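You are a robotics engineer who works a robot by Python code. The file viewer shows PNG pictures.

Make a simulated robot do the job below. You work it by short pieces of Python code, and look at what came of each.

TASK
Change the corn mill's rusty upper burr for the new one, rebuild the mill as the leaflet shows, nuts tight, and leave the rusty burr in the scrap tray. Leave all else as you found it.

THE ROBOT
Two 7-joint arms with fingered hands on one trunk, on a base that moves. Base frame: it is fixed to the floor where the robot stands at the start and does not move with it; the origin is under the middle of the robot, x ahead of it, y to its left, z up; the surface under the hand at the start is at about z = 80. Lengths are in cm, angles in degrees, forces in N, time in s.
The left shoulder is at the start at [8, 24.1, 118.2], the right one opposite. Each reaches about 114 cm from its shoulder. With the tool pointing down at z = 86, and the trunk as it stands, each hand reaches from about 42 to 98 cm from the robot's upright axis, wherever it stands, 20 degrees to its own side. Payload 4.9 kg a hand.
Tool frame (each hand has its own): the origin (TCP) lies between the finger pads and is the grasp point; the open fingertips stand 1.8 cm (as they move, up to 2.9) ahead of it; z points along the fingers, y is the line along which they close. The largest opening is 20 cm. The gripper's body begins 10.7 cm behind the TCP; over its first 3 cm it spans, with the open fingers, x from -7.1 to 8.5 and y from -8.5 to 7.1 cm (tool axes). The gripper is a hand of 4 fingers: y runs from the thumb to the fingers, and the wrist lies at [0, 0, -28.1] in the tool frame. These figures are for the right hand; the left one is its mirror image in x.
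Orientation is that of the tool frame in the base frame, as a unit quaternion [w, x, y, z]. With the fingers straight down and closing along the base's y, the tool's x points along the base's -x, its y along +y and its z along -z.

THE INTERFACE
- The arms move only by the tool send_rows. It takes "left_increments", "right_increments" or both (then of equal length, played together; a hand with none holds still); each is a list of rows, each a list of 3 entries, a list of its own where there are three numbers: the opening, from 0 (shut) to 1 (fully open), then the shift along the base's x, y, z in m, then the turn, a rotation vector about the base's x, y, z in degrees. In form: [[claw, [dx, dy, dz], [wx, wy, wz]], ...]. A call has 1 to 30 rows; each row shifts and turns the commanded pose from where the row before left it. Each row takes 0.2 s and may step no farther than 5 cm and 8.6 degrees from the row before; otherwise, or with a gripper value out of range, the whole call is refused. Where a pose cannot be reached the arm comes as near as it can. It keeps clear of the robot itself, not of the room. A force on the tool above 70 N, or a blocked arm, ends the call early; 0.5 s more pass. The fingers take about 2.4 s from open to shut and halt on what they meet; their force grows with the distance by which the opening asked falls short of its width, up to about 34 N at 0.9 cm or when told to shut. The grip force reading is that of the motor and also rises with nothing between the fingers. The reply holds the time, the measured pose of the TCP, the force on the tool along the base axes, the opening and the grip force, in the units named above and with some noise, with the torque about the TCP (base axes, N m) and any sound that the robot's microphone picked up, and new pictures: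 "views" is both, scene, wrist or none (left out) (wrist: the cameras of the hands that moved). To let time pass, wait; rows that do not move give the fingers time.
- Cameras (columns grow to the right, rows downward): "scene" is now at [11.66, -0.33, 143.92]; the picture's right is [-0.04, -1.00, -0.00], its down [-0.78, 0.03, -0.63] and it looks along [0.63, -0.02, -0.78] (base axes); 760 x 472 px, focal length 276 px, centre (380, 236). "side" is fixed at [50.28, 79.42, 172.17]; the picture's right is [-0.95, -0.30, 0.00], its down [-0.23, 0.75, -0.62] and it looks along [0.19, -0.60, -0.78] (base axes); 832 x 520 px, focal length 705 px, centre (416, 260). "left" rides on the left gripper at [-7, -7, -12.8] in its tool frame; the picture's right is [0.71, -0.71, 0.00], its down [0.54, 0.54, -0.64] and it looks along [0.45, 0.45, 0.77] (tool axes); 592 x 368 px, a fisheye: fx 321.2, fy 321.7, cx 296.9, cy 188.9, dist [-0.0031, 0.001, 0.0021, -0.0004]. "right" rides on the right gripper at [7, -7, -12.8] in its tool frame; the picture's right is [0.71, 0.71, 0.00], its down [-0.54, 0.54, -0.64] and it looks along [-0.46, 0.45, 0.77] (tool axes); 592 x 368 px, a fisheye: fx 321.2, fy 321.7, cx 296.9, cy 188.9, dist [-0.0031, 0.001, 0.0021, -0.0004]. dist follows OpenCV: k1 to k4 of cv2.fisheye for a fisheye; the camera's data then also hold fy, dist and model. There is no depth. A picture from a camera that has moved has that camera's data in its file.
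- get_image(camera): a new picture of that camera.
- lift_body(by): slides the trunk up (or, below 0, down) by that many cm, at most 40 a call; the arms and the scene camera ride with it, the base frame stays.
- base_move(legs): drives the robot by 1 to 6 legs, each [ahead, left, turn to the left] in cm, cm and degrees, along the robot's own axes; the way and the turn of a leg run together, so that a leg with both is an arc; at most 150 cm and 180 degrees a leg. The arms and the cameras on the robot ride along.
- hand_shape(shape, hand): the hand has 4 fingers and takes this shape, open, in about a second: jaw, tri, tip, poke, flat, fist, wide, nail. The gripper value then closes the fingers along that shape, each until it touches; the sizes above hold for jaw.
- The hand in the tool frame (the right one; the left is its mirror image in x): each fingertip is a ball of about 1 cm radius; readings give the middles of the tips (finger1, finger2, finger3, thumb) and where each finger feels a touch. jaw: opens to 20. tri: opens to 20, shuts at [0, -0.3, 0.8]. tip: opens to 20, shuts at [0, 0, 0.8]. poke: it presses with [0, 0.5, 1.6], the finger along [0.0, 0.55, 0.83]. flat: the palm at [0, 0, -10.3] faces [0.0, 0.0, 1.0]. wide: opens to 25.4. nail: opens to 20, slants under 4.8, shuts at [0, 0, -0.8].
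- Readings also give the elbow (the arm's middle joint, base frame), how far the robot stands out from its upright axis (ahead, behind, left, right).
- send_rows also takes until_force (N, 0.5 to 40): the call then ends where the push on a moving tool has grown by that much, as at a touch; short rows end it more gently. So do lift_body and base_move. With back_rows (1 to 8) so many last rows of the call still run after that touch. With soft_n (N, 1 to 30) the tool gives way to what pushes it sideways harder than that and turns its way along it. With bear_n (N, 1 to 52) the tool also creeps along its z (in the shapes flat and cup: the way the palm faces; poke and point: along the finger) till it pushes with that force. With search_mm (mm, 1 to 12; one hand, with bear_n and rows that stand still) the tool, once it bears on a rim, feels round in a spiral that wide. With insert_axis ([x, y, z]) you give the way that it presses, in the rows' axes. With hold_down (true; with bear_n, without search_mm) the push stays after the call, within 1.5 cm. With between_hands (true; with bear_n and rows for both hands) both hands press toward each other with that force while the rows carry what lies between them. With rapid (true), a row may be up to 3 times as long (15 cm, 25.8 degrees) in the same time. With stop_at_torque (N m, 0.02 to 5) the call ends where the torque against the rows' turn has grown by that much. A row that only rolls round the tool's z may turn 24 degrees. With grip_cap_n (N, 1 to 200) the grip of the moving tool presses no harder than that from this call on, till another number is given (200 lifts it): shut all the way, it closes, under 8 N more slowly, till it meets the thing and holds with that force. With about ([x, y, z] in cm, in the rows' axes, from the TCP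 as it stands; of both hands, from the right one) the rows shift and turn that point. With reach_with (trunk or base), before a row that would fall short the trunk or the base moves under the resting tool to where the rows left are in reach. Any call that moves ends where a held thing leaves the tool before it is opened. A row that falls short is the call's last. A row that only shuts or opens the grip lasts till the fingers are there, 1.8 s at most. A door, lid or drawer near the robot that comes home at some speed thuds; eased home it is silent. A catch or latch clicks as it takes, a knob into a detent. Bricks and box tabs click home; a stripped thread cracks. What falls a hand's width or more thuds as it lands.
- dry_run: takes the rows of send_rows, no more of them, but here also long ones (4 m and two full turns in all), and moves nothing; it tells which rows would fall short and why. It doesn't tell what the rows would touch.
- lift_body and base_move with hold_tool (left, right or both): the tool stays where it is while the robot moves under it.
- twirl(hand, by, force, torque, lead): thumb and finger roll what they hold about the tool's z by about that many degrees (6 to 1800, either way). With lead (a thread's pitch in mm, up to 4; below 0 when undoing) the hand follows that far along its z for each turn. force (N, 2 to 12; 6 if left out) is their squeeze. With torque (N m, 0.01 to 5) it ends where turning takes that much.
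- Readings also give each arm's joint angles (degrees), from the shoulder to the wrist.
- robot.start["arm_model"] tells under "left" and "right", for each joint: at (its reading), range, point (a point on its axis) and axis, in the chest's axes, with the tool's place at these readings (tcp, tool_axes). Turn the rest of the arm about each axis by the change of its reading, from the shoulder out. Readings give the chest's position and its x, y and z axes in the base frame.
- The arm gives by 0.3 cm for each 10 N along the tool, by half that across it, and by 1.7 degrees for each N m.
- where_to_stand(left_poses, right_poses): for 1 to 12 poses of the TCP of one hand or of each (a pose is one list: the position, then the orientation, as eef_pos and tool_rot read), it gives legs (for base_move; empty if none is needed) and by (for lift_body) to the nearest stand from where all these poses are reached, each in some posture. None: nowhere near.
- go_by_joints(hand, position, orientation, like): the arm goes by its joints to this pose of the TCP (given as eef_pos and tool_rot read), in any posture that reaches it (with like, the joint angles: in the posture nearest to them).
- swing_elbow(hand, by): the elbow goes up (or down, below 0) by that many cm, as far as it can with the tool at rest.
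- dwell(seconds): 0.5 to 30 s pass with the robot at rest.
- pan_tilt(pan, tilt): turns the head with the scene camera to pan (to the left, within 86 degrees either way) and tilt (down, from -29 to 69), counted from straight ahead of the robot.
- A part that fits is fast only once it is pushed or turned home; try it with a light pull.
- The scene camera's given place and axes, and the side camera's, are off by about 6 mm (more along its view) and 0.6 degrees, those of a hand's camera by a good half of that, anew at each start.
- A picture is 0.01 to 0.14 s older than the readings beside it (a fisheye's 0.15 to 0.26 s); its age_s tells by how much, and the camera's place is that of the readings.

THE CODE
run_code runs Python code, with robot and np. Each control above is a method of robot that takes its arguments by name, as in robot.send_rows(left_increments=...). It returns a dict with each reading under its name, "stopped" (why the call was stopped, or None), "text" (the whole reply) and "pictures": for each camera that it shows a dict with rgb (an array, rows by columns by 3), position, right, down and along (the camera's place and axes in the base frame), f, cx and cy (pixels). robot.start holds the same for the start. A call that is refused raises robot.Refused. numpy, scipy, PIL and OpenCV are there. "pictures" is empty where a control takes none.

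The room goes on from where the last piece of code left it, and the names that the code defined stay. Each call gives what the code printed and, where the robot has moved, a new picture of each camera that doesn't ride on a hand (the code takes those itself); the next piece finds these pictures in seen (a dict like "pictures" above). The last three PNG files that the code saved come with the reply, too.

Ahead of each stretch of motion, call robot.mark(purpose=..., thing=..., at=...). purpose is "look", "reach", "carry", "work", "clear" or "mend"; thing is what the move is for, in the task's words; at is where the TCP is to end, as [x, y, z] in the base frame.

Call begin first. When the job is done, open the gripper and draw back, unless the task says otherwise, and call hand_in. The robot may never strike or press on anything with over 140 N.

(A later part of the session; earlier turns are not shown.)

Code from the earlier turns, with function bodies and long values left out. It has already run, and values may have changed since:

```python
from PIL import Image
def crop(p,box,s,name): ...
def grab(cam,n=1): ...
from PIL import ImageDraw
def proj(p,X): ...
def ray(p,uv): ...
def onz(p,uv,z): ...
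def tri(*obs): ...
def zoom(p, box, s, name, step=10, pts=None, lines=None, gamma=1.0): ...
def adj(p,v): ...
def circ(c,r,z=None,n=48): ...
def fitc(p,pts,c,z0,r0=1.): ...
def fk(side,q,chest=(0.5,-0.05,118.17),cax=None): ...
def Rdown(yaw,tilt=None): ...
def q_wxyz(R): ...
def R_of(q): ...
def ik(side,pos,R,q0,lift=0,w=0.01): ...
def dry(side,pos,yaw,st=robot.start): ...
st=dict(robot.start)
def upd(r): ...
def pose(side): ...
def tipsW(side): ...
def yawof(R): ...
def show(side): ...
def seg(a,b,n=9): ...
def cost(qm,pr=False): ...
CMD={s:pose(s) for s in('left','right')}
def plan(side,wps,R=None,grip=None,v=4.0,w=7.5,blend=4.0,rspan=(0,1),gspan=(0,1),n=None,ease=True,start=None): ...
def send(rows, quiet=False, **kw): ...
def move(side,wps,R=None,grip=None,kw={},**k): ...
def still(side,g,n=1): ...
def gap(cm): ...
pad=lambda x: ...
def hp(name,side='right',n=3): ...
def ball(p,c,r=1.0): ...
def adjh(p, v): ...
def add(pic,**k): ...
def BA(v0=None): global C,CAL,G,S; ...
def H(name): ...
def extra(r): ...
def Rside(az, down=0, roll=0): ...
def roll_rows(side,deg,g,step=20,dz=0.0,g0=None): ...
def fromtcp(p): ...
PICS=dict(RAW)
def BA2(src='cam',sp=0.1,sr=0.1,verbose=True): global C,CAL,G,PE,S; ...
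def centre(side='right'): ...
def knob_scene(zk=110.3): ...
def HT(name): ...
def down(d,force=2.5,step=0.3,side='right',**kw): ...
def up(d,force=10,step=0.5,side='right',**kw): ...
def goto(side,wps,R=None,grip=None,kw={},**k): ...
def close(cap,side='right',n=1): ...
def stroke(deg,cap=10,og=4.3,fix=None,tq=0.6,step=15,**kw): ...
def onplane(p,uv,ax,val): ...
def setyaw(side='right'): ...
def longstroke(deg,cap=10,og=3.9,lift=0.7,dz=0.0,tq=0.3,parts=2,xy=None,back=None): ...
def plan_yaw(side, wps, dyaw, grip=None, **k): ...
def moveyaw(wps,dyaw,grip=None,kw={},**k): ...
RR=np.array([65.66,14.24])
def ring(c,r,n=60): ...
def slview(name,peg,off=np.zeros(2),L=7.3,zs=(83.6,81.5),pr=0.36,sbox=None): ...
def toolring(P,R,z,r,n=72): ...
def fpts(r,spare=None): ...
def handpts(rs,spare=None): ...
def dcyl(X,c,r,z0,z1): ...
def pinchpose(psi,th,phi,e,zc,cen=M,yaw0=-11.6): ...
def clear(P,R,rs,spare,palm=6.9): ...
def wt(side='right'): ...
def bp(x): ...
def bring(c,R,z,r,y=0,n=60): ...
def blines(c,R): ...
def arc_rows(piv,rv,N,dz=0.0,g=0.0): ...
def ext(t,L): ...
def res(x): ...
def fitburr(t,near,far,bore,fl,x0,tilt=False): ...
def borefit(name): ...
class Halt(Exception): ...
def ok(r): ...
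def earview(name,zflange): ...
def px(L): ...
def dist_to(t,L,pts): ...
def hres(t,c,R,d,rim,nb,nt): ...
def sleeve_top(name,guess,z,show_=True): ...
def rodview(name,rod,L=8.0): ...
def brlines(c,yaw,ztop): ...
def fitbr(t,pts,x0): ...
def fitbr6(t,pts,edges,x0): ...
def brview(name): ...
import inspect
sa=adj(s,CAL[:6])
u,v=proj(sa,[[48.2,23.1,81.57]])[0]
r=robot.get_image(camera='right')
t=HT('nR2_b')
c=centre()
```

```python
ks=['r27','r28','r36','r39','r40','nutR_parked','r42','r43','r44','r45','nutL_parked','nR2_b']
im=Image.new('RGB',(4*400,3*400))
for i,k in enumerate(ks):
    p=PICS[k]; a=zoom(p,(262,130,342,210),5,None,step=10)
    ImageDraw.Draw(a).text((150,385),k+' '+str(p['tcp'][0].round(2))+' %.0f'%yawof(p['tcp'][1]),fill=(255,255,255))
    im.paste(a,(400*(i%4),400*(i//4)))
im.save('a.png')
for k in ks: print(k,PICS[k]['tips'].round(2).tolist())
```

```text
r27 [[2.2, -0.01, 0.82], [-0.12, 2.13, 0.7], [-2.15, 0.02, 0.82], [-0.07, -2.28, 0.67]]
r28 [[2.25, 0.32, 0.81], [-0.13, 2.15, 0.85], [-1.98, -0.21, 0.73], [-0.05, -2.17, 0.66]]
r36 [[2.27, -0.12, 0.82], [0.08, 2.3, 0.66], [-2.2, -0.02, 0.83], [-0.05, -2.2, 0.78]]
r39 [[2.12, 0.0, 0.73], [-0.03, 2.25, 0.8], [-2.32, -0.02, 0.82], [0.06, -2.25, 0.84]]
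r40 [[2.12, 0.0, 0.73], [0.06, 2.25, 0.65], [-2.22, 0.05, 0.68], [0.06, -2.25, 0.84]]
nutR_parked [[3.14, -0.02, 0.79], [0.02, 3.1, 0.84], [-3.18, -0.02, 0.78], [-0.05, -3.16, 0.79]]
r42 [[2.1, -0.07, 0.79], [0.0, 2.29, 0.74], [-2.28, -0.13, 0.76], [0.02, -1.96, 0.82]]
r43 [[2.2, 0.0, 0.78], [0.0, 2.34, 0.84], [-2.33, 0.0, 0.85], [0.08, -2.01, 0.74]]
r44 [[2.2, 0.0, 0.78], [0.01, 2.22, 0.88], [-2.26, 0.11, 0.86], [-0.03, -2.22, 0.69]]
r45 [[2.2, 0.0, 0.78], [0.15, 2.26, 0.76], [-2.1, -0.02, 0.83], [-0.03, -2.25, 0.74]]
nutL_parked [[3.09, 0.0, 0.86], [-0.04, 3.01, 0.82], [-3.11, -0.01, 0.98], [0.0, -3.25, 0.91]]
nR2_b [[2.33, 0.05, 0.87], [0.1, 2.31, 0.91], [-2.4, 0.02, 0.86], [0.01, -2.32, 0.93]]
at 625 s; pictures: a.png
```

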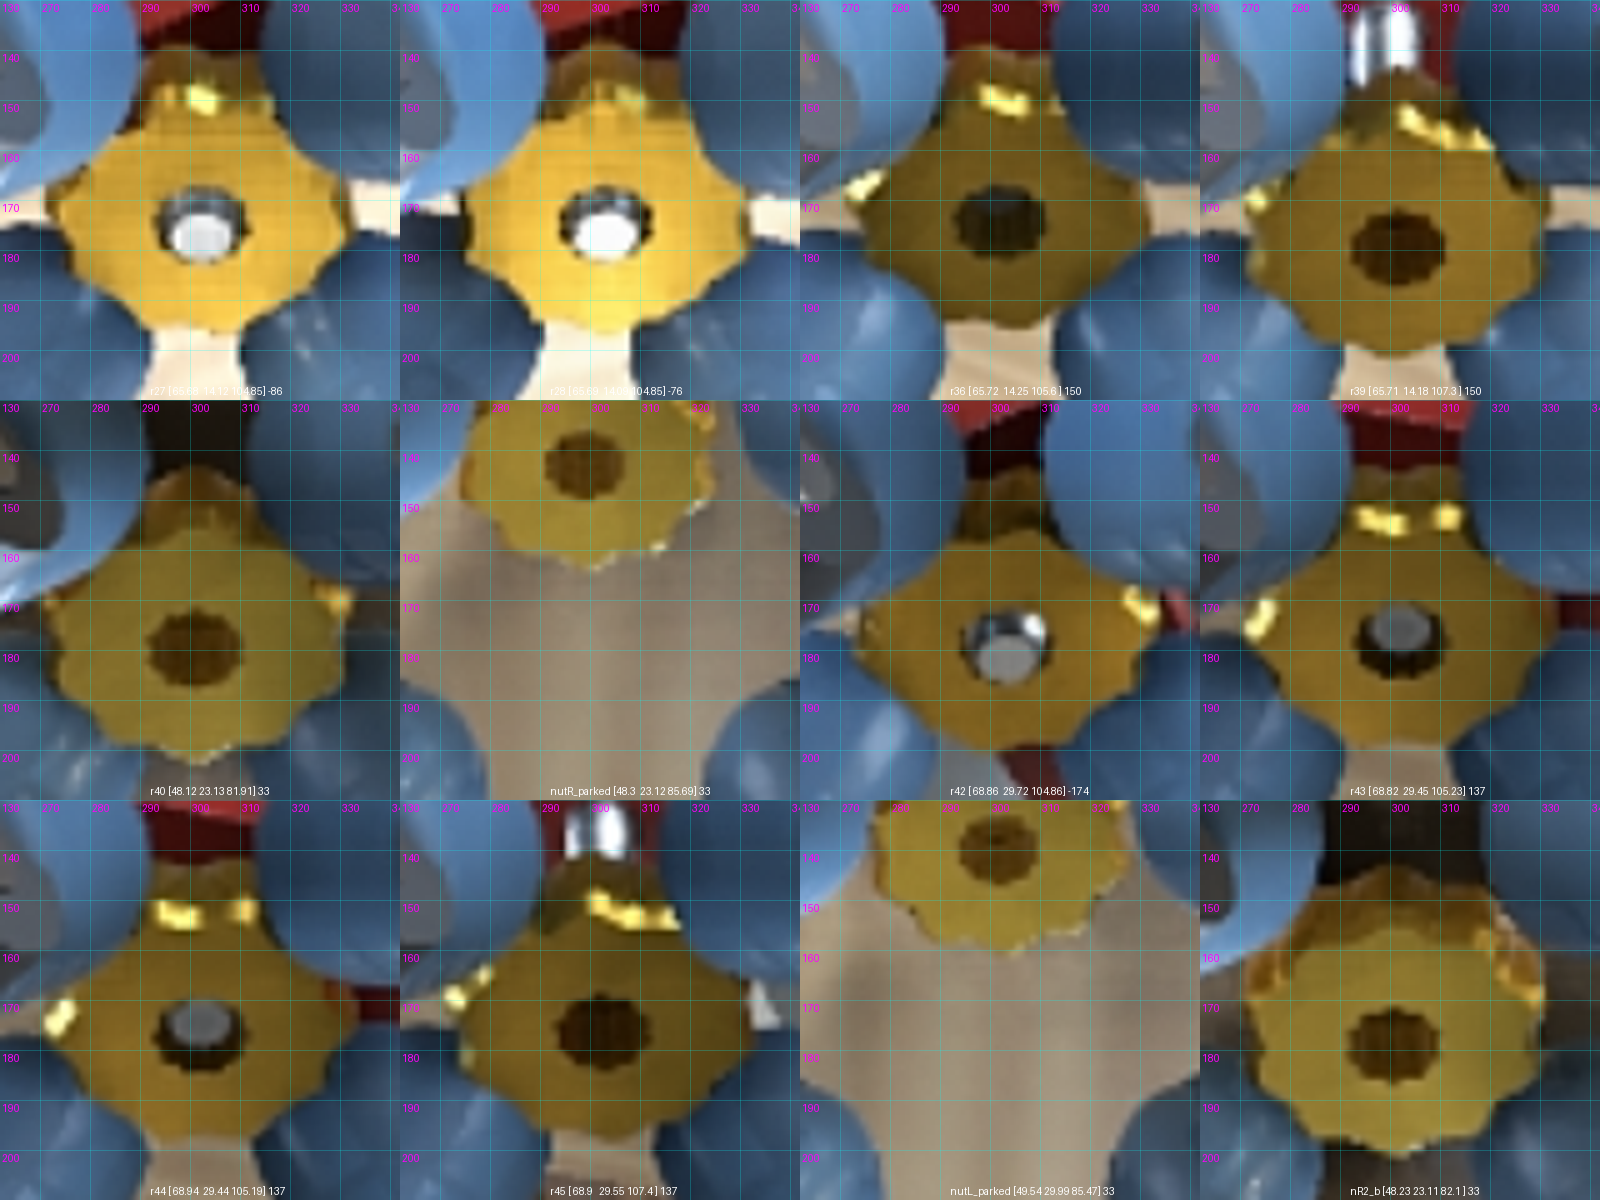

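```python
try:
    ok(send({'right':[[0.0,[0,0,0.0012],[0,0,0]]]+still('right',0.0,2)},grip_cap_n=10)); centre()
except Halt as e: print('HALT',e)
hp('nR2_c'); t=HT('nR2_c')
zoom(t,(255,130,350,225),9,'a.png',step=5)
```

```text
right t 625.9 pos [48.19 23.02 81.94] yaw 33.2 z [-0.004 -0.001 -1.   ] F [0.0, -0.3, -0.6] T [0.0, 0.01, -0.02] gap 2.64 grip 10.1 stop None
   tips [[2.09, -0.03, 0.81], [0.16, 2.17, 0.83], [-2.28, -0.04, 0.78], [0.01, -2.19, 0.83]] q [-2.8, 71.4, -100.5, 92.2, 70.8, -80.7, -24.8] {'right_touch': [[1.44, -0.1, 0.88], [-0.09, 1.53, 0.78], [-1.59, 0.04, 0.83], [0.02, -1.51, 0.9]]}
   cmd-meas [0.11 0.03 0.18]
    ["right joints allow a turn about the tool's z of: [230.0, -150.0]"]
   centre tool [-0.09 -0.  ] r 2.19 world [48.27 23.07 81.13]
at 626 s; pictures: scene, side, a.png
```

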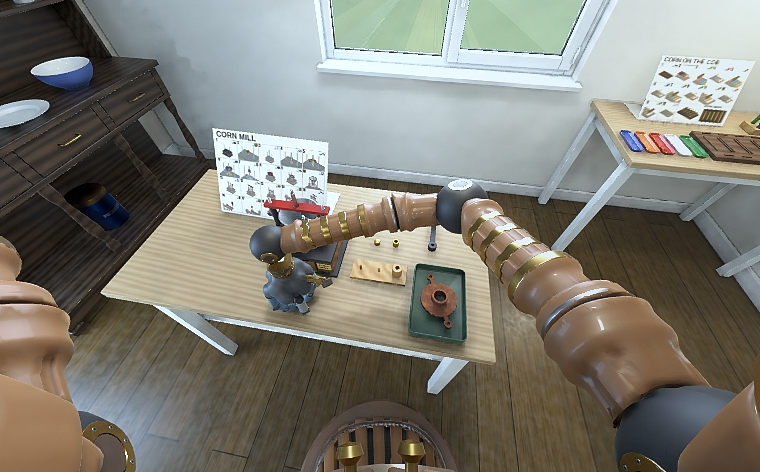

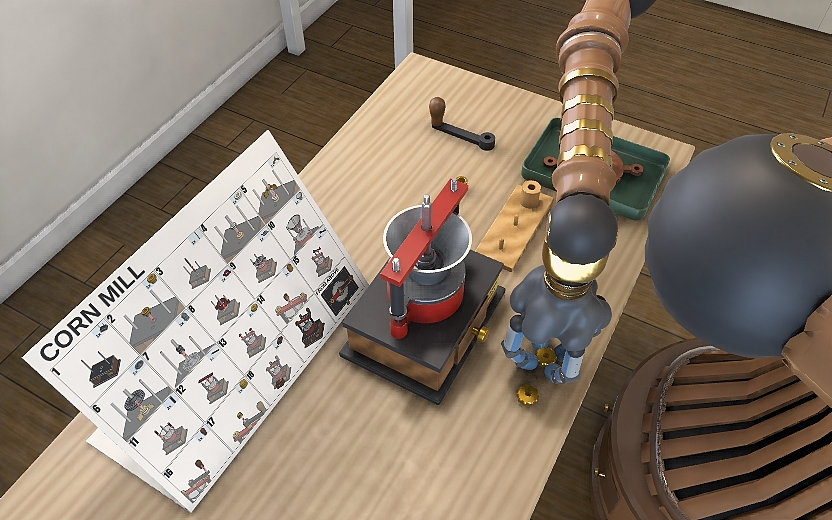

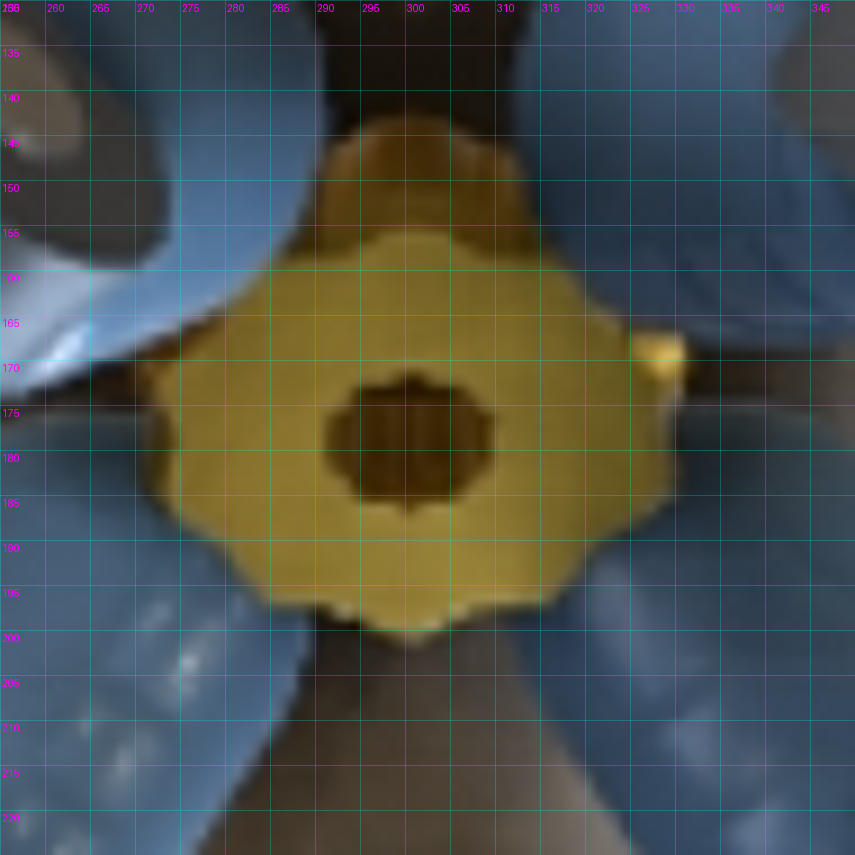

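```python
robot.mark(purpose='carry',thing='thumb nut',at=[65.68,14.22,105.2])
try:
    ok(moveyaw([[48.3,23.05,96],[57,17,110],[65.68,14.22,110],[65.68,14.22,107.2]],150-yawof(CMD['right'][1]),0.0,v=4.0,blend=[7,5,1.5],rspan=(0.1,0.85)))
except Halt as e: print('HALT',e)
def nutview(name,rod,ref=None):
    hp(name); t=HT(name); c=centre(); P,R=pose('right')
    s=grab('side',6); PICS['s_'+name]=s; sa=adj(s,CAL[:6])
    ln=[ring([rod[0],rod[1],104.55],0.3),ring([rod[0],rod[1],102.9],0.4),ring([rod[0],rod[1],P[2]-0.1],0.45)]
    A=zoom(t,(265,105,340,205),7,None,step=5,lines=ln)
    u,v=proj(sa,[[rod[0],rod[1],104.55]])[0]
    B=zoom(sa,(u-22,v-30,u+22,v+20),14,None,step=5,lines=ln,gamma=0.8)
    im=Image.new('RGB',(525*2+616,700)); im.paste(A,(0,0)); im.paste(B,(1050,0))
    if ref: im.paste(zoom(PICS[ref],(265,105,340,205),7,None,step=5),(525,0))
    im.save('a.png')
    print('rod top/foot/nut-on-axis hand',proj(t,[[rod[0],rod[1],z] for z in(104.55,102.9,P[2]-0.1)]).round(1).tolist())
nutview('nR2_d',RR,'r39')
```

```text
right t 630.3 pos [ 65.59  14.27 107.02] yaw 149.7 z [ 0.004 -0.007 -1.   ] F [-0.1, 0.0, -0.9] T [0.0, 0.01, -0.01] gap 2.6 grip 9.9 stop None
   tips [[2.09, -0.03, 0.81], [0.16, 2.17, 0.83], [-2.26, -0.01, 0.83], [0.01, -2.19, 0.83]] q [7.2, 90.7, -88.2, 85.9, 90.1, -92.0, -161.0] {'right_touch': [[1.47, -0.12, 0.77], [-0.12, 1.49, 0.74], [-1.73, 0.05, 0.83], [0.07, -1.4, 0.79]]}
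   cmd-meas [ 0.09 -0.05  0.18]
    ["right joints allow a turn about the tool's z of: [330.0, -10.0]"]
   centre tool [-0.08 -0.  ] r 2.18 world [ 65.52  14.31 106.19]
rod top/foot/nut-on-axis hand [[302.4, 150.6], [301.7, 136.2], [303.7, 175.6]]
at 630 s; pictures: scene, side, a.png
```

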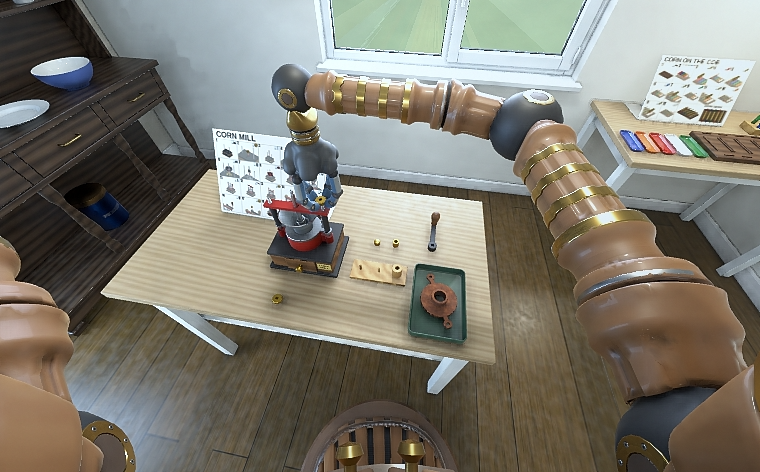

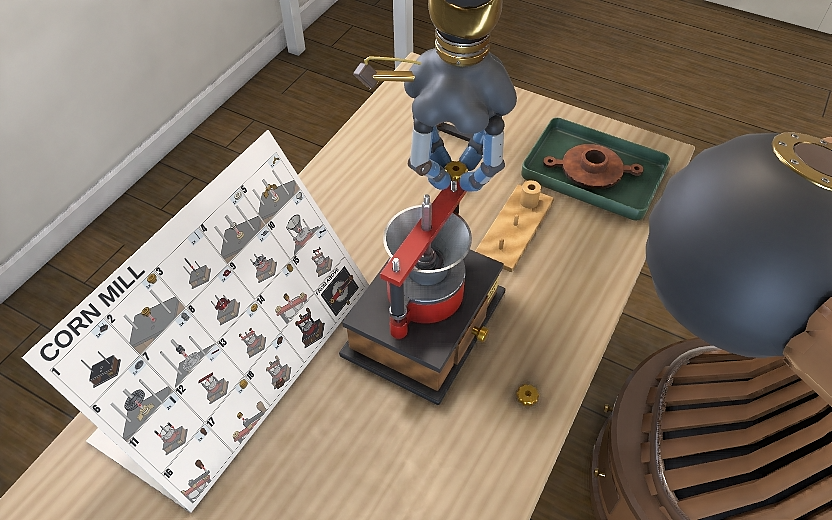

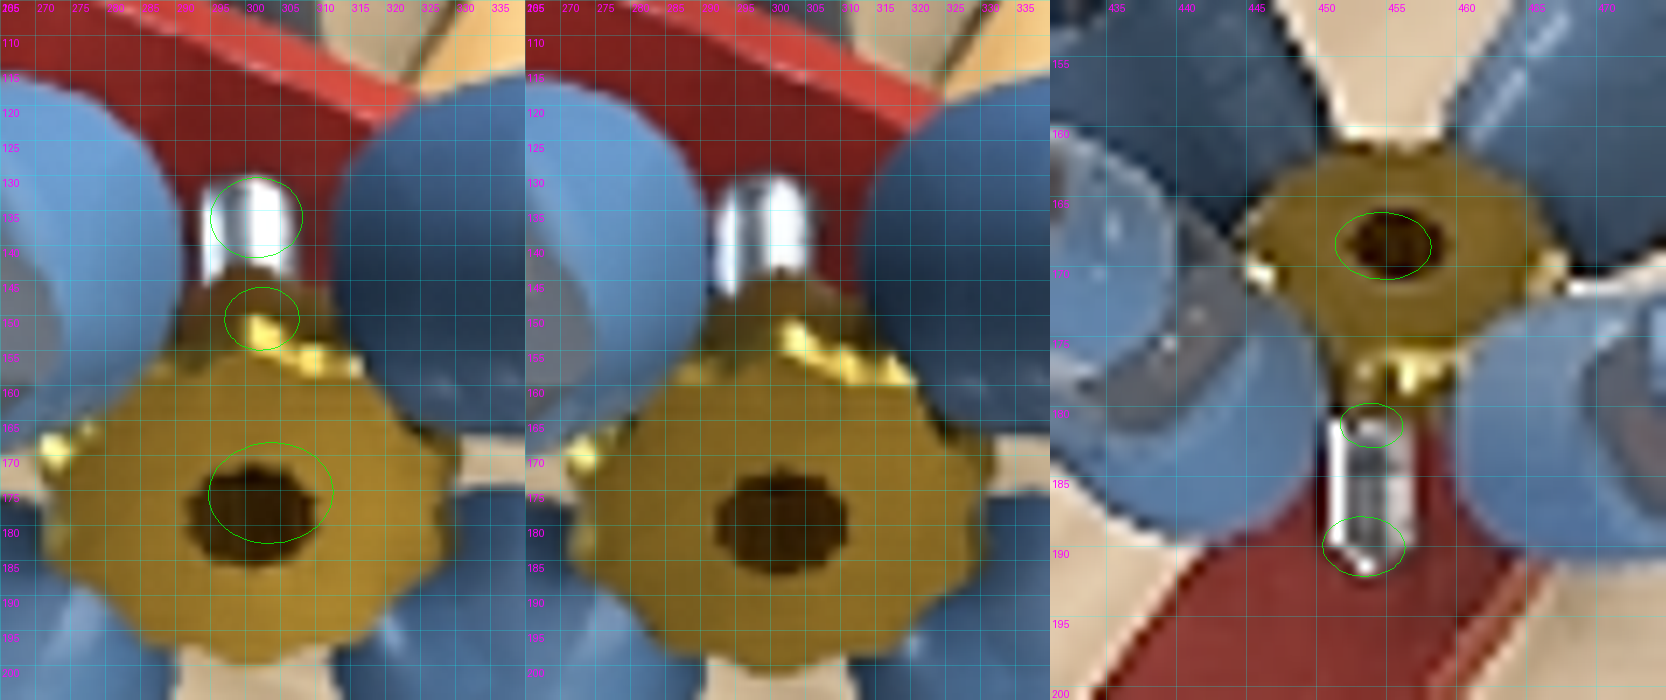

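```python
try:
    ok(send({'right':[[0.0,[0.0002,-0.0007,-0.003],[0,0,0]]]},quiet=True))
    r=down(2.0,force=2.5,step=0.25)
except Halt as e: print('HALT',e)
nutview('nR2_e',RR,'r27')
```

```text
right t 633.0 pos [ 65.67  14.14 105.25] yaw 149.6 z [ 0.002 -0.007 -1.   ] F [-1.2, -0.1, 0.1] T [-0.01, 0.01, 0.04] gap 2.54 grip 9.6 stop stopped in row 8 (right hand): the force on the tool changed by as much as was asked; the commanded pose now lies on the row's line, as far along as the tool got
   tips [[2.09, -0.03, 0.81], [-0.03, 2.09, 0.71], [-2.26, -0.13, 0.77], [0.01, -2.19, 0.83]] q [7.3, 89.3, -88.8, 85.8, 88.8, -91.2, -161.1] {'right_touch': [[1.41, -0.2, 0.72], [-0.13, 1.4, 0.82], [-1.65, -0.03, 0.82], [0.05, -1.5, 0.8]]}
   cmd-meas [0. 0. 0.]
    ["right joints allow a turn about the tool's z of: [330.0, -10.0]", "stopped in row 8 (right hand): the force on the tool changed by as much as was asked; the commanded pose now lies on the row's line, as far along as the tool got"]
   centre tool [-0.09 -0.05] r 2.16 world [ 65.62  14.22 104.47]
rod top/foot/nut-on-axis hand [[300.6, 169.4], [299.9, 152.3], [300.8, 176.3]]
at 633 s; pictures: scene, side, a.png
```

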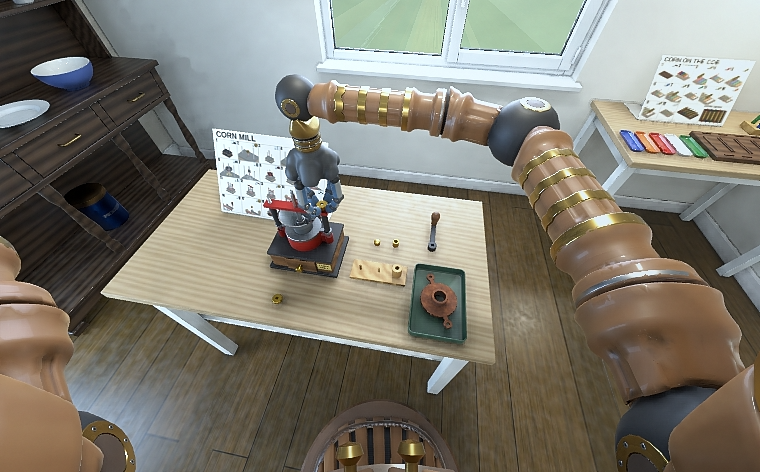

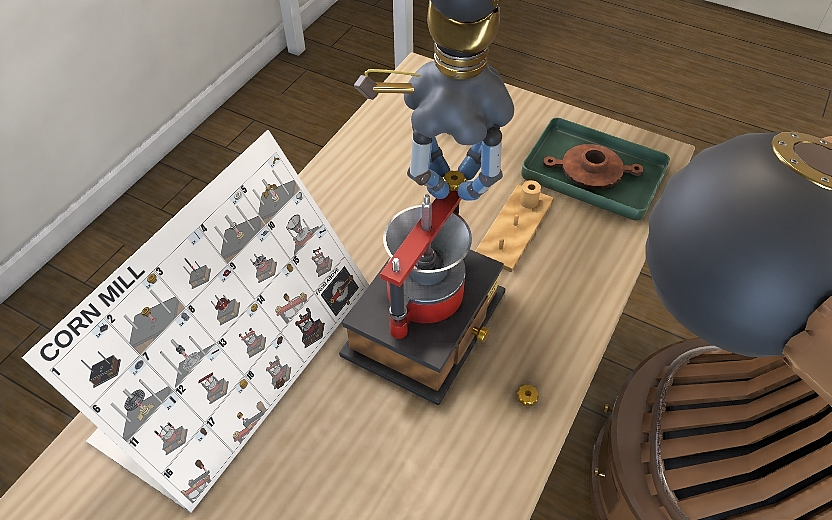

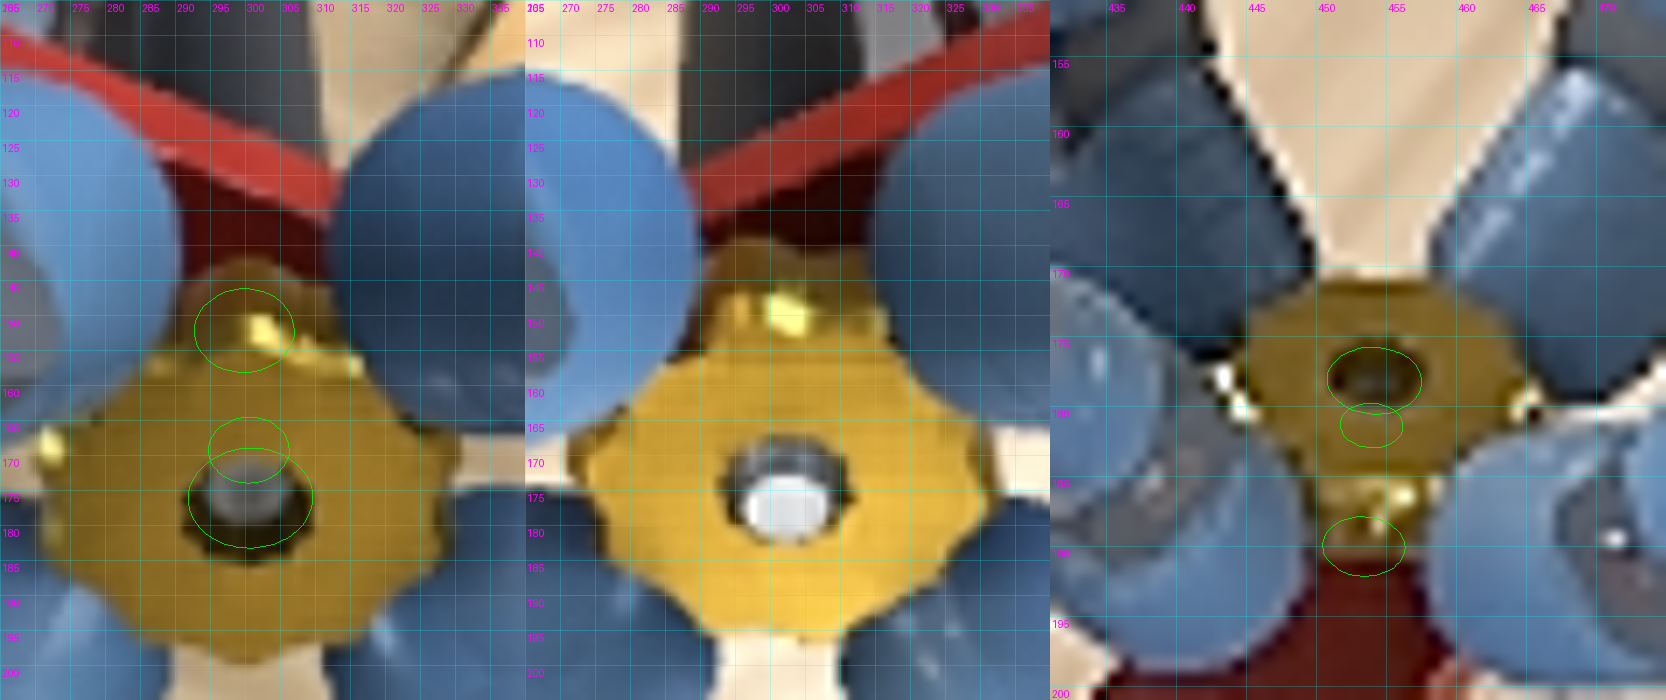

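```python
robot.mark(purpose='work',thing='thumb nut',at=[65.66,14.24,104.9])
setyaw()
def tview(name,ref='r27'):
    p=hp(name); c=centre()
    im=Image.new('RGB',(1200,600)); im.paste(zoom(p,(272,145,332,205),10,None,step=5),(0,0)); im.paste(zoom(PICS[ref],(272,145,332,205),10,None,step=5),(600,0)); im.save('a.png')
# put the wrist axis upright and on the rod
P,R=CMD['right']; Rm=pose('right')[1]
rv=np.degrees((Rdown(yawof(Rm))*Rm.inv()).as_rotvec()); print(rv)
rows=[[0.0,[0,0.0006,0],[float(x) for x in rv]]]+roll_rows('right',-319,0.0,step=20)
r=send({'right':rows},bear_n=3,stop_at_torque=0.3)
tview('nR2_f')
```

```text
[0.39183733 0.13111187 0.00073812]
right t 638.1 pos [ 65.68  14.27 105.13] yaw -169.6 z [-0.005  0.008 -1.   ] F [2.0, 4.0, 3.0] T [0.04, -0.03, 0.01] gap 2.44 grip 10.5 stop None
   tips [[2.13, -0.09, 0.78], [0.07, 2.01, 0.81], [-2.17, -0.14, 0.76], [0.01, -2.19, 0.83]] q [2.0, 67.6, -61.6, 86.0, 63.6, -113.8, 152.0] {'right_touch': [[1.38, -0.04, 0.77], [0.02, 1.44, 0.82], [-1.52, 0.03, 0.8], [0.09, -1.5, 0.8]]}
   cmd-meas [0. 0. 0.]
    ["right joints allow a turn about the tool's z of: [20.0, -320.0]"]
   centre tool [-0.02 -0.09] r 2.13 world [ 65.64  14.36 104.34]
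at 638 s; pictures: scene, side, a.png
```

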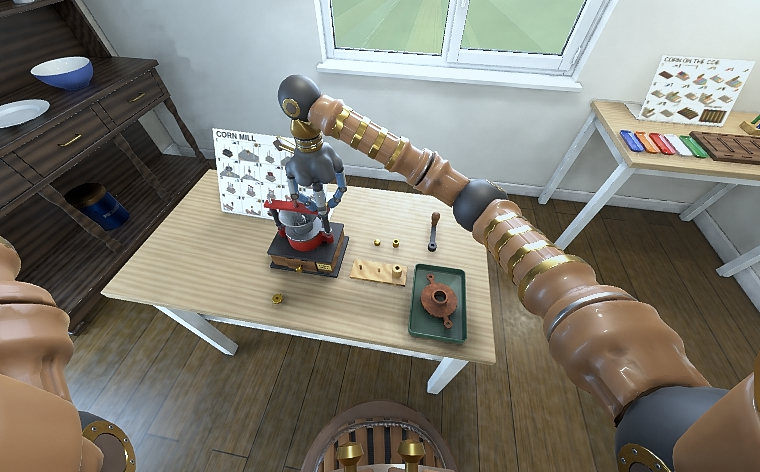

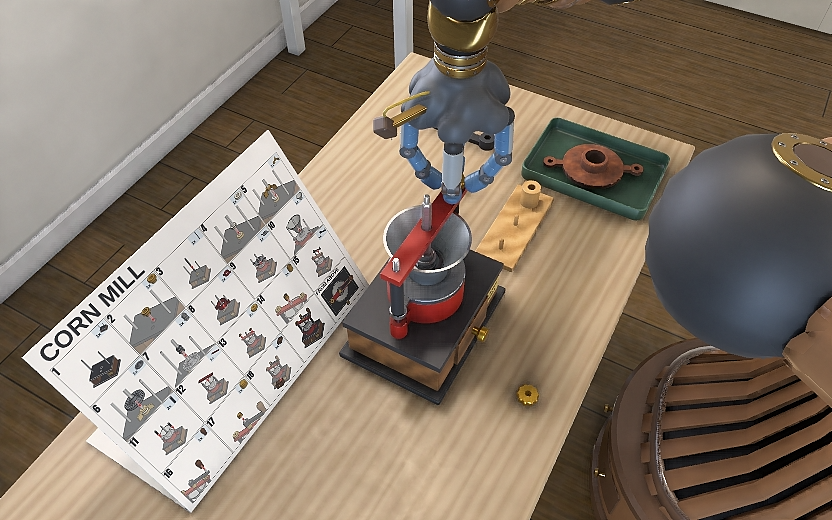

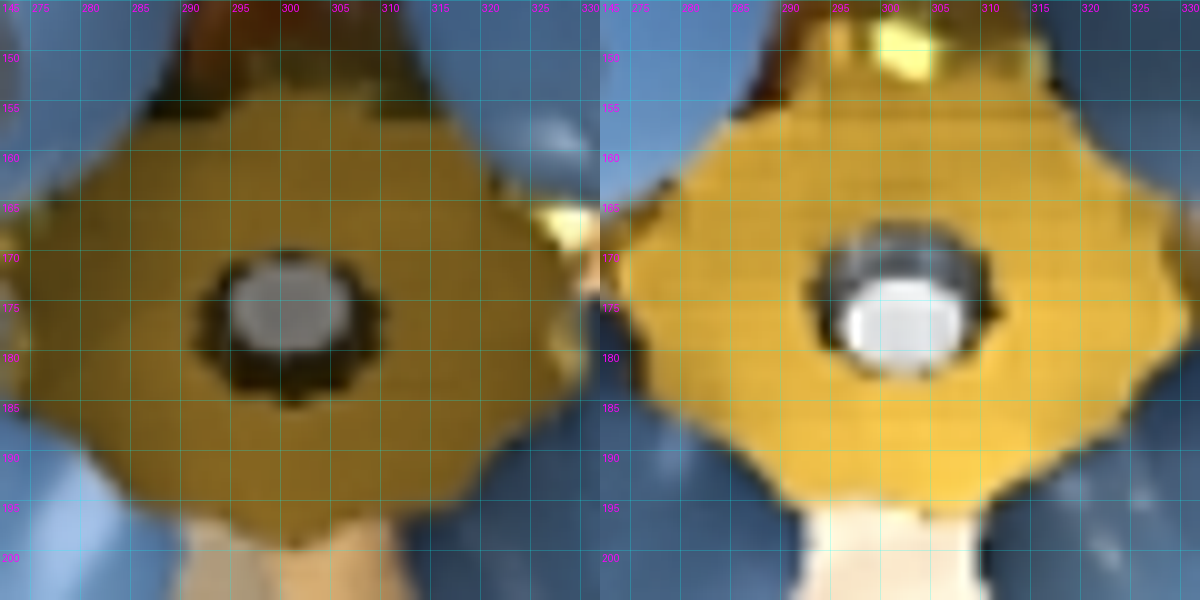

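```python
def tstroke(rod,z,yhi,ylo,cap=10,tq=0.2,og=3.9,lift=0.55,step=20,bear=None):
    y0=yawof(CMD['right'][1]); back=(yhi-y0)%360
    rows=still('right',gap(og),1)+[[gap(og),[0,0,lift/100],[0,0,0]]]+roll_rows('right',back,gap(og),step=23.5)
    ok(send({'right':rows},quiet=True))
    P,Rm=pose('right'); CMD['right']=(P,Rm)
    d=np.array([rod[0],rod[1],z])-P; rv=np.degrees((Rdown(yhi)*Rm.inv()).as_rotvec())
    rows=[[gap(og),[float(x) for x in d/100],[float(x) for x in rv]]]+still('right',0.0,2)
    ok(send({'right':rows},grip_cap_n=cap,quiet=True)); print('regrip',pose('right')[0],'F',st['right_wrist_force'],'T',st['right_ft_torque'],'grip',st['right_finger_force']); centre()
    kw=dict(bear_n=bear) if bear else {}
    return send({'right':roll_rows('right',ylo-yhi,0.0,step=step)},stop_at_torque=tq,**kw)
try:
    r=tstroke(RR,105.12,150,-170)
except Halt as e: print('HALT',e)
tview('nR2_g')
```

```text
regrip [ 65.72  14.15 105.32] F [0.2, -0.3, -0.1] T [0.02, 0.0, -0.03] grip 7.4
   centre tool [-0.22 -0.06] r 2.24 world [ 65.55  14.31 104.5 ]
right t 648.1 pos [ 65.9   14.13 105.12] yaw -170.7 z [-0.002 -0.    -1.   ] F [2.7, 1.7, 0.3] T [0.03, -0.02, 0.03] gap 2.62 grip 10.0 stop None
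   tips [[1.98, 0.01, 0.77], [0.04, 2.08, 0.73], [-2.23, -0.1, 0.86], [0.07, -2.31, 0.83]] q [7.0, 83.5, -81.9, 85.9, 82.7, -97.3, 158.6] {'right_touch': [[1.34, 0.1, 0.74], [-0.2, 1.46, 0.75], [-1.58, 0.03, 0.82], [0.05, -1.64, 0.81]]}
   cmd-meas [-0.24  0.11  0.  ]
    ["right joints allow a turn about the tool's z of: [20.0, -330.0]"]
   centre tool [-0.12 -0.12] r 2.15 world [ 65.76  14.23 104.32]
at 648 s; pictures: scene, side, a.png
```

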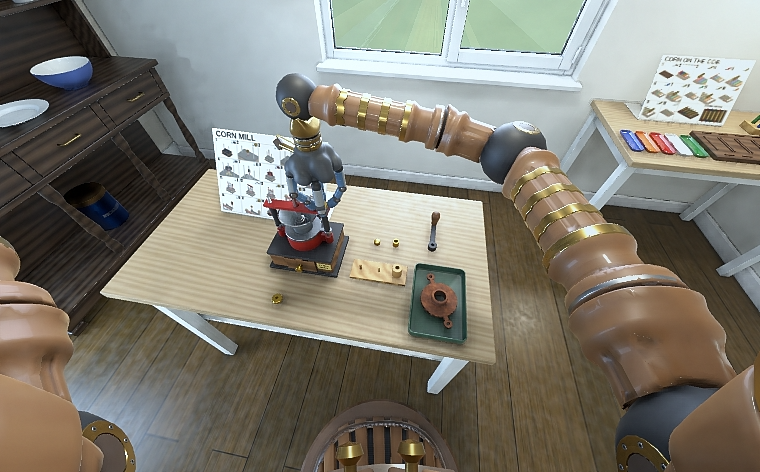

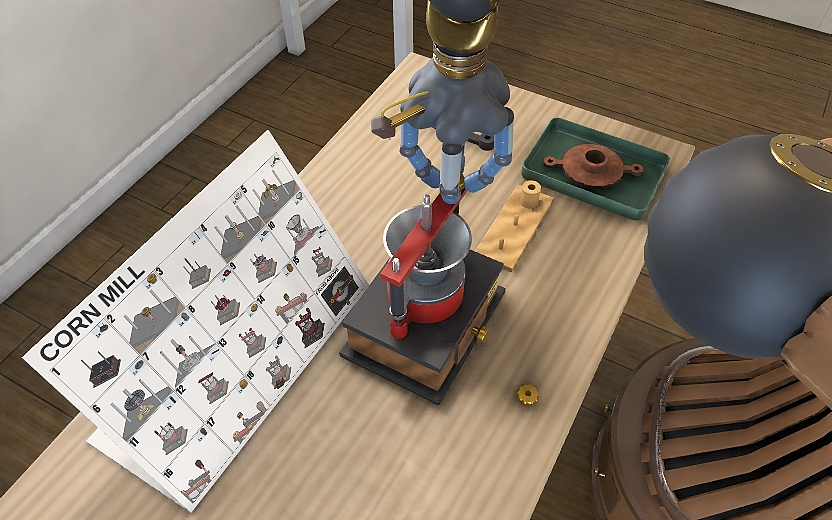

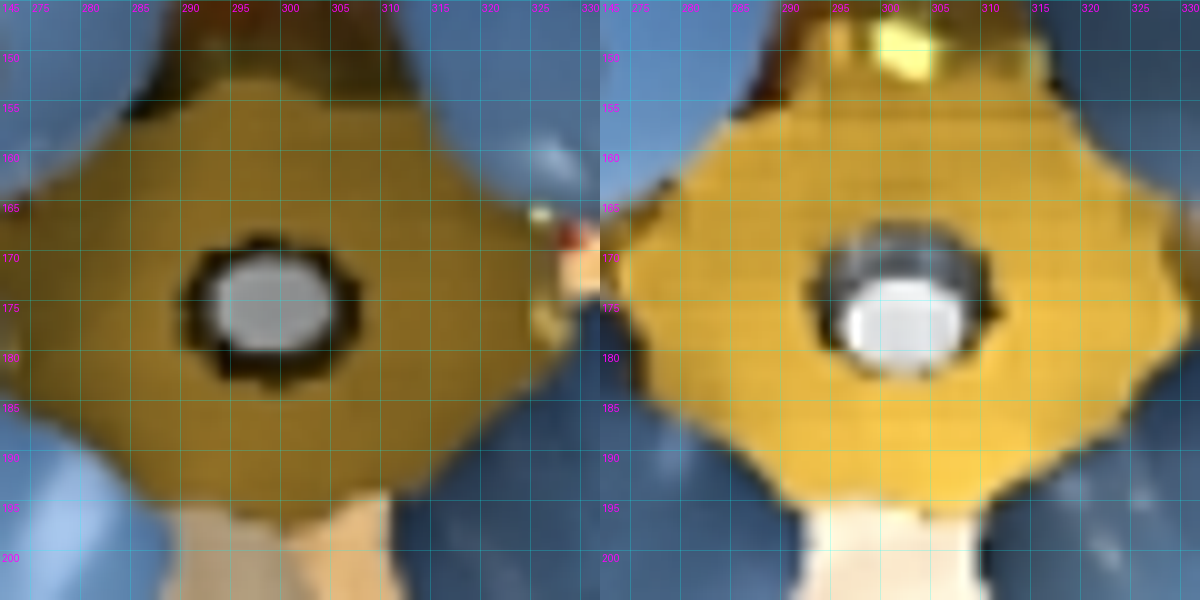

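```python
try:
    ok(tstroke(RR,105.02,150,-170))
    ok(tstroke(RR,104.95,150,-170,cap=14,tq=0.15,step=18))
except Halt as e: print('HALT',e)
tview('nR2_h')
```

```text
regrip [ 65.65  14.27 105.03] F [0.3, -0.4, 0.5] T [-0.03, 0.03, -0.01] grip 7.2
   centre tool [0.04 0.02] r 2.24 world [ 65.67  14.23 104.23]
right t 658.0 pos [ 65.71  14.33 104.9 ] yaw -170.4 z [-0.004  0.004 -1.   ] F [-1.8, 0.5, -0.7] T [-0.04, 0.03, 0.03] gap 2.73 grip 9.9 stop None
   tips [[2.1, -0.02, 0.69], [-0.02, 2.15, 0.65], [-2.24, -0.09, 0.77], [0.04, -2.3, 0.77]] q [7.2, 84.3, -83.6, 85.7, 84.0, -95.6, 158.3] {'right_touch': [[1.44, -0.04, 0.73], [-0.12, 1.49, 0.66], [-1.45, -0.02, 0.81], [0.07, -1.62, 0.82]]}
   cmd-meas [-0.05 -0.09  0.12]
    ["right joints allow a turn about the tool's z of: [20.0, -330.0]"]
regrip [ 65.7   14.34 105.07] F [-0.2, -0.3, -0.9] T [0.0, 0.02, 0.01] grip 9.8
   centre tool [ 0.01 -0.05] r 2.19 world [ 65.74  14.38 104.29]
right t 668.2 pos [ 65.68  14.15 104.93] yaw -170.6 z [-0.004  0.004 -1.   ] F [0.0, 2.0, -0.1] T [0.03, 0.01, 0.0] gap 2.57 grip 13.9 stop None
   tips [[2.22, 0.0, 0.63], [0.03, 2.15, 0.76], [-2.05, 0.04, 0.76], [0.0, -2.19, 0.86]] q [7.2, 83.1, -82.5, 86.1, 82.6, -96.5, 158.6] {'right_touch': [[1.54, 0.11, 0.76], [0.15, 1.49, 0.83], [-1.4, 0.0, 0.7], [-0.1, -1.64, 0.88]]}
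   cmd-meas [-0.02  0.09  0.02]
    ["right joints allow a turn about the tool's z of: [20.0, -330.0]"]
   centre tool [ 0.08 -0.02] r 2.15 world [ 65.76  14.19 104.18]
at 668 s; pictures: scene, side, a.png
```

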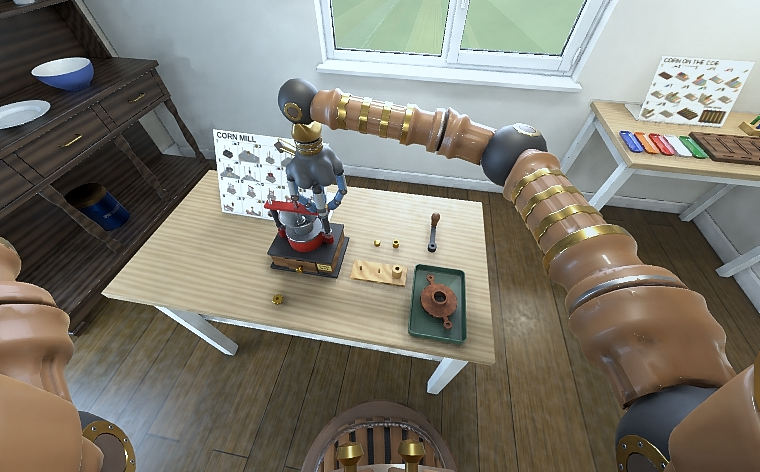

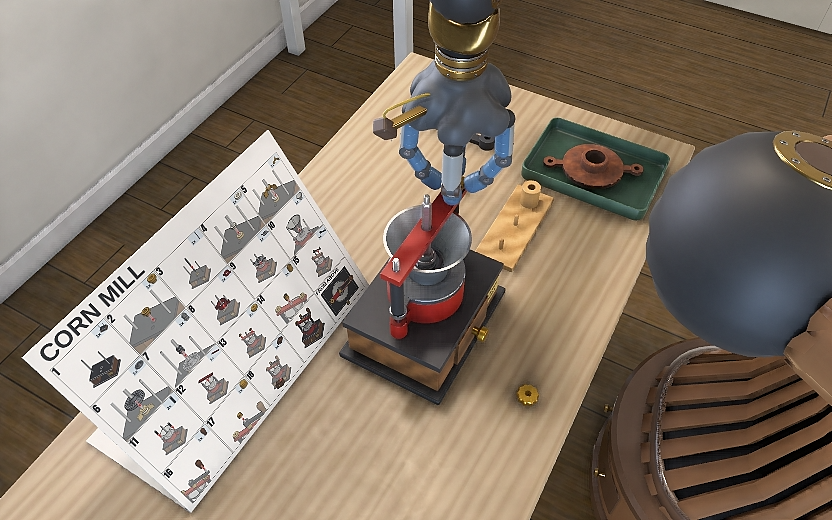

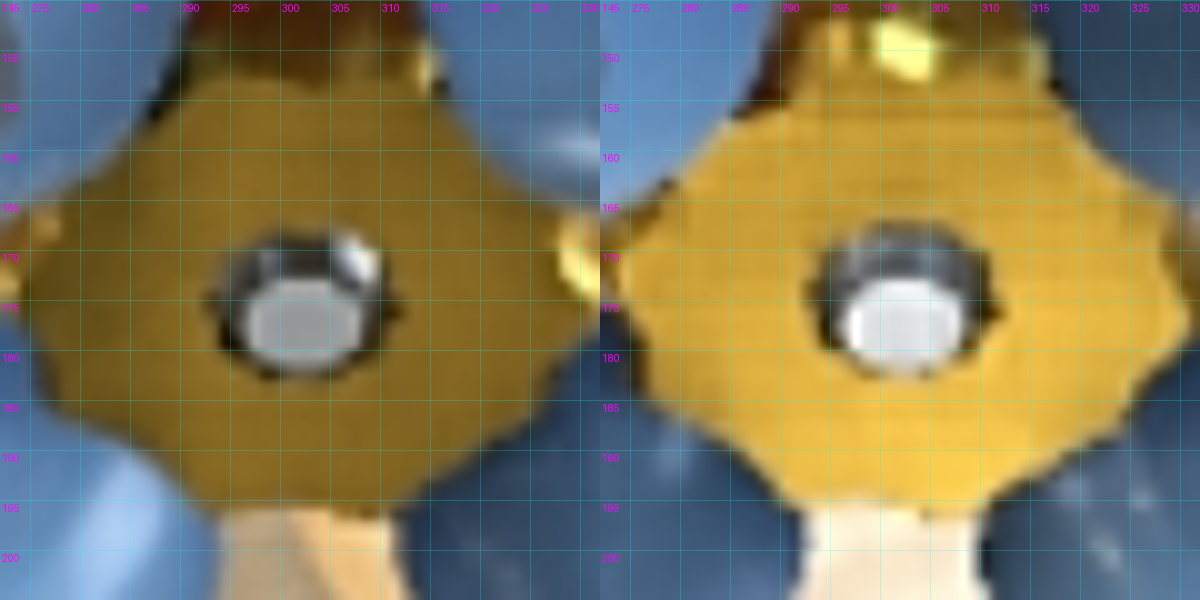

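```python
try:
    r=tstroke(RR,104.92,150,-140,cap=20,tq=0.2,step=10)
except Halt as e: print('HALT',e)
tview('nR2_i')
```

```text
regrip [ 65.67  14.12 104.95] F [-1.4, 0.0, 0.4] T [0.03, 0.04, -0.02] grip 14.6
   centre tool [-0.13 -0.08] r 2.2 world [ 65.6   14.26 104.2 ]
right t 680.9 pos [ 65.79  14.21 104.75] yaw -139.8 z [-0.004 -0.006 -1.   ] F [-1.5, 1.6, 0.3] T [0.01, 0.04, 0.2] gap 2.66 grip 20.1 stop stopped in row 29 (right hand): the torque grew by the amount asked; the commanded pose is now the measured one
   tips [[2.07, 0.03, 0.82], [0.06, 2.05, 0.72], [-2.2, -0.05, 0.77], [0.04, -2.27, 0.66]] q [7.0, 85.9, -85.5, 85.4, 85.6, -94.3, 127.8] {'right_touch': [[1.47, 0.02, 0.82], [0.14, 1.38, 0.67], [-1.65, -0.14, 0.83], [-0.02, -1.55, 0.75]]}
   cmd-meas [0. 0. 0.]
    ["right joints allow a turn about the tool's z of: [40.0, -300.0]", 'stopped in row 29 (right hand): the torque grew by the amount asked; the commanded pose is now the measured one']
   centre tool [-0.06 -0.11] r 2.15 world [ 65.67  14.25 104.01]
at 681 s; pictures: scene, side, a.png
```

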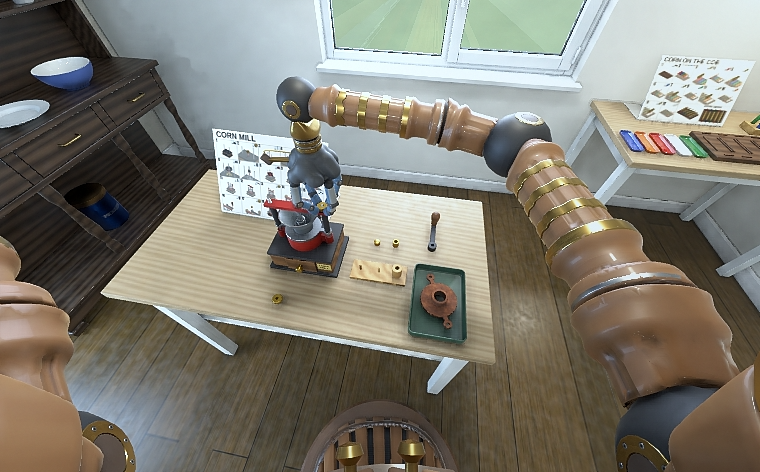

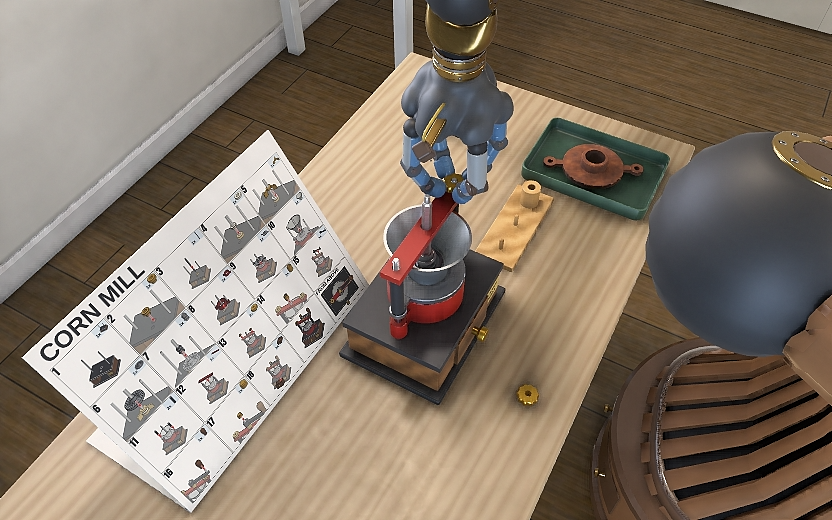

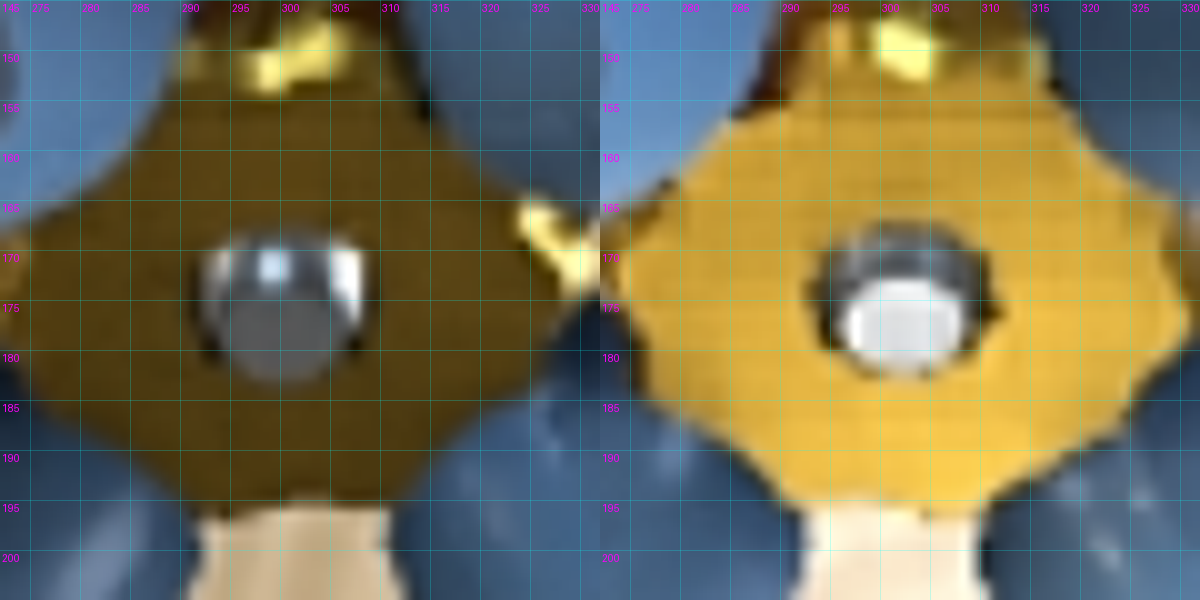

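```python
r=send({'right':roll_rows('right',-28,0.0,step=2)},stop_at_torque=0.18,grip_cap_n=24)
tview('nR2_j','nR2_i')
```

```text
right t 684.0 pos [ 65.79  14.18 104.73] yaw -167.6 z [-0.01  -0.003 -1.   ] F [-1.4, 0.0, -0.1] T [0.0, 0.03, 0.19] gap 2.71 grip 23.8 stop None
   tips [[2.01, -0.1, 0.68], [0.06, 2.07, 0.76], [-2.2, -0.05, 0.77], [0.04, -2.27, 0.66]] q [7.0, 85.0, -84.5, 85.2, 84.8, -95.1, 155.4] {'right_touch': [[1.4, -0.02, 0.64], [0.1, 1.34, 0.63], [-1.59, -0.11, 0.76], [-0.18, -1.63, 0.71]]}
   cmd-meas [0.   0.03 0.02]
    ["right joints allow a turn about the tool's z of: [20.0, -320.0]"]
   centre tool [-0.09 -0.1 ] r 2.14 world [ 65.67  14.26 104.01]
at 684 s; pictures: scene, side, a.png
```

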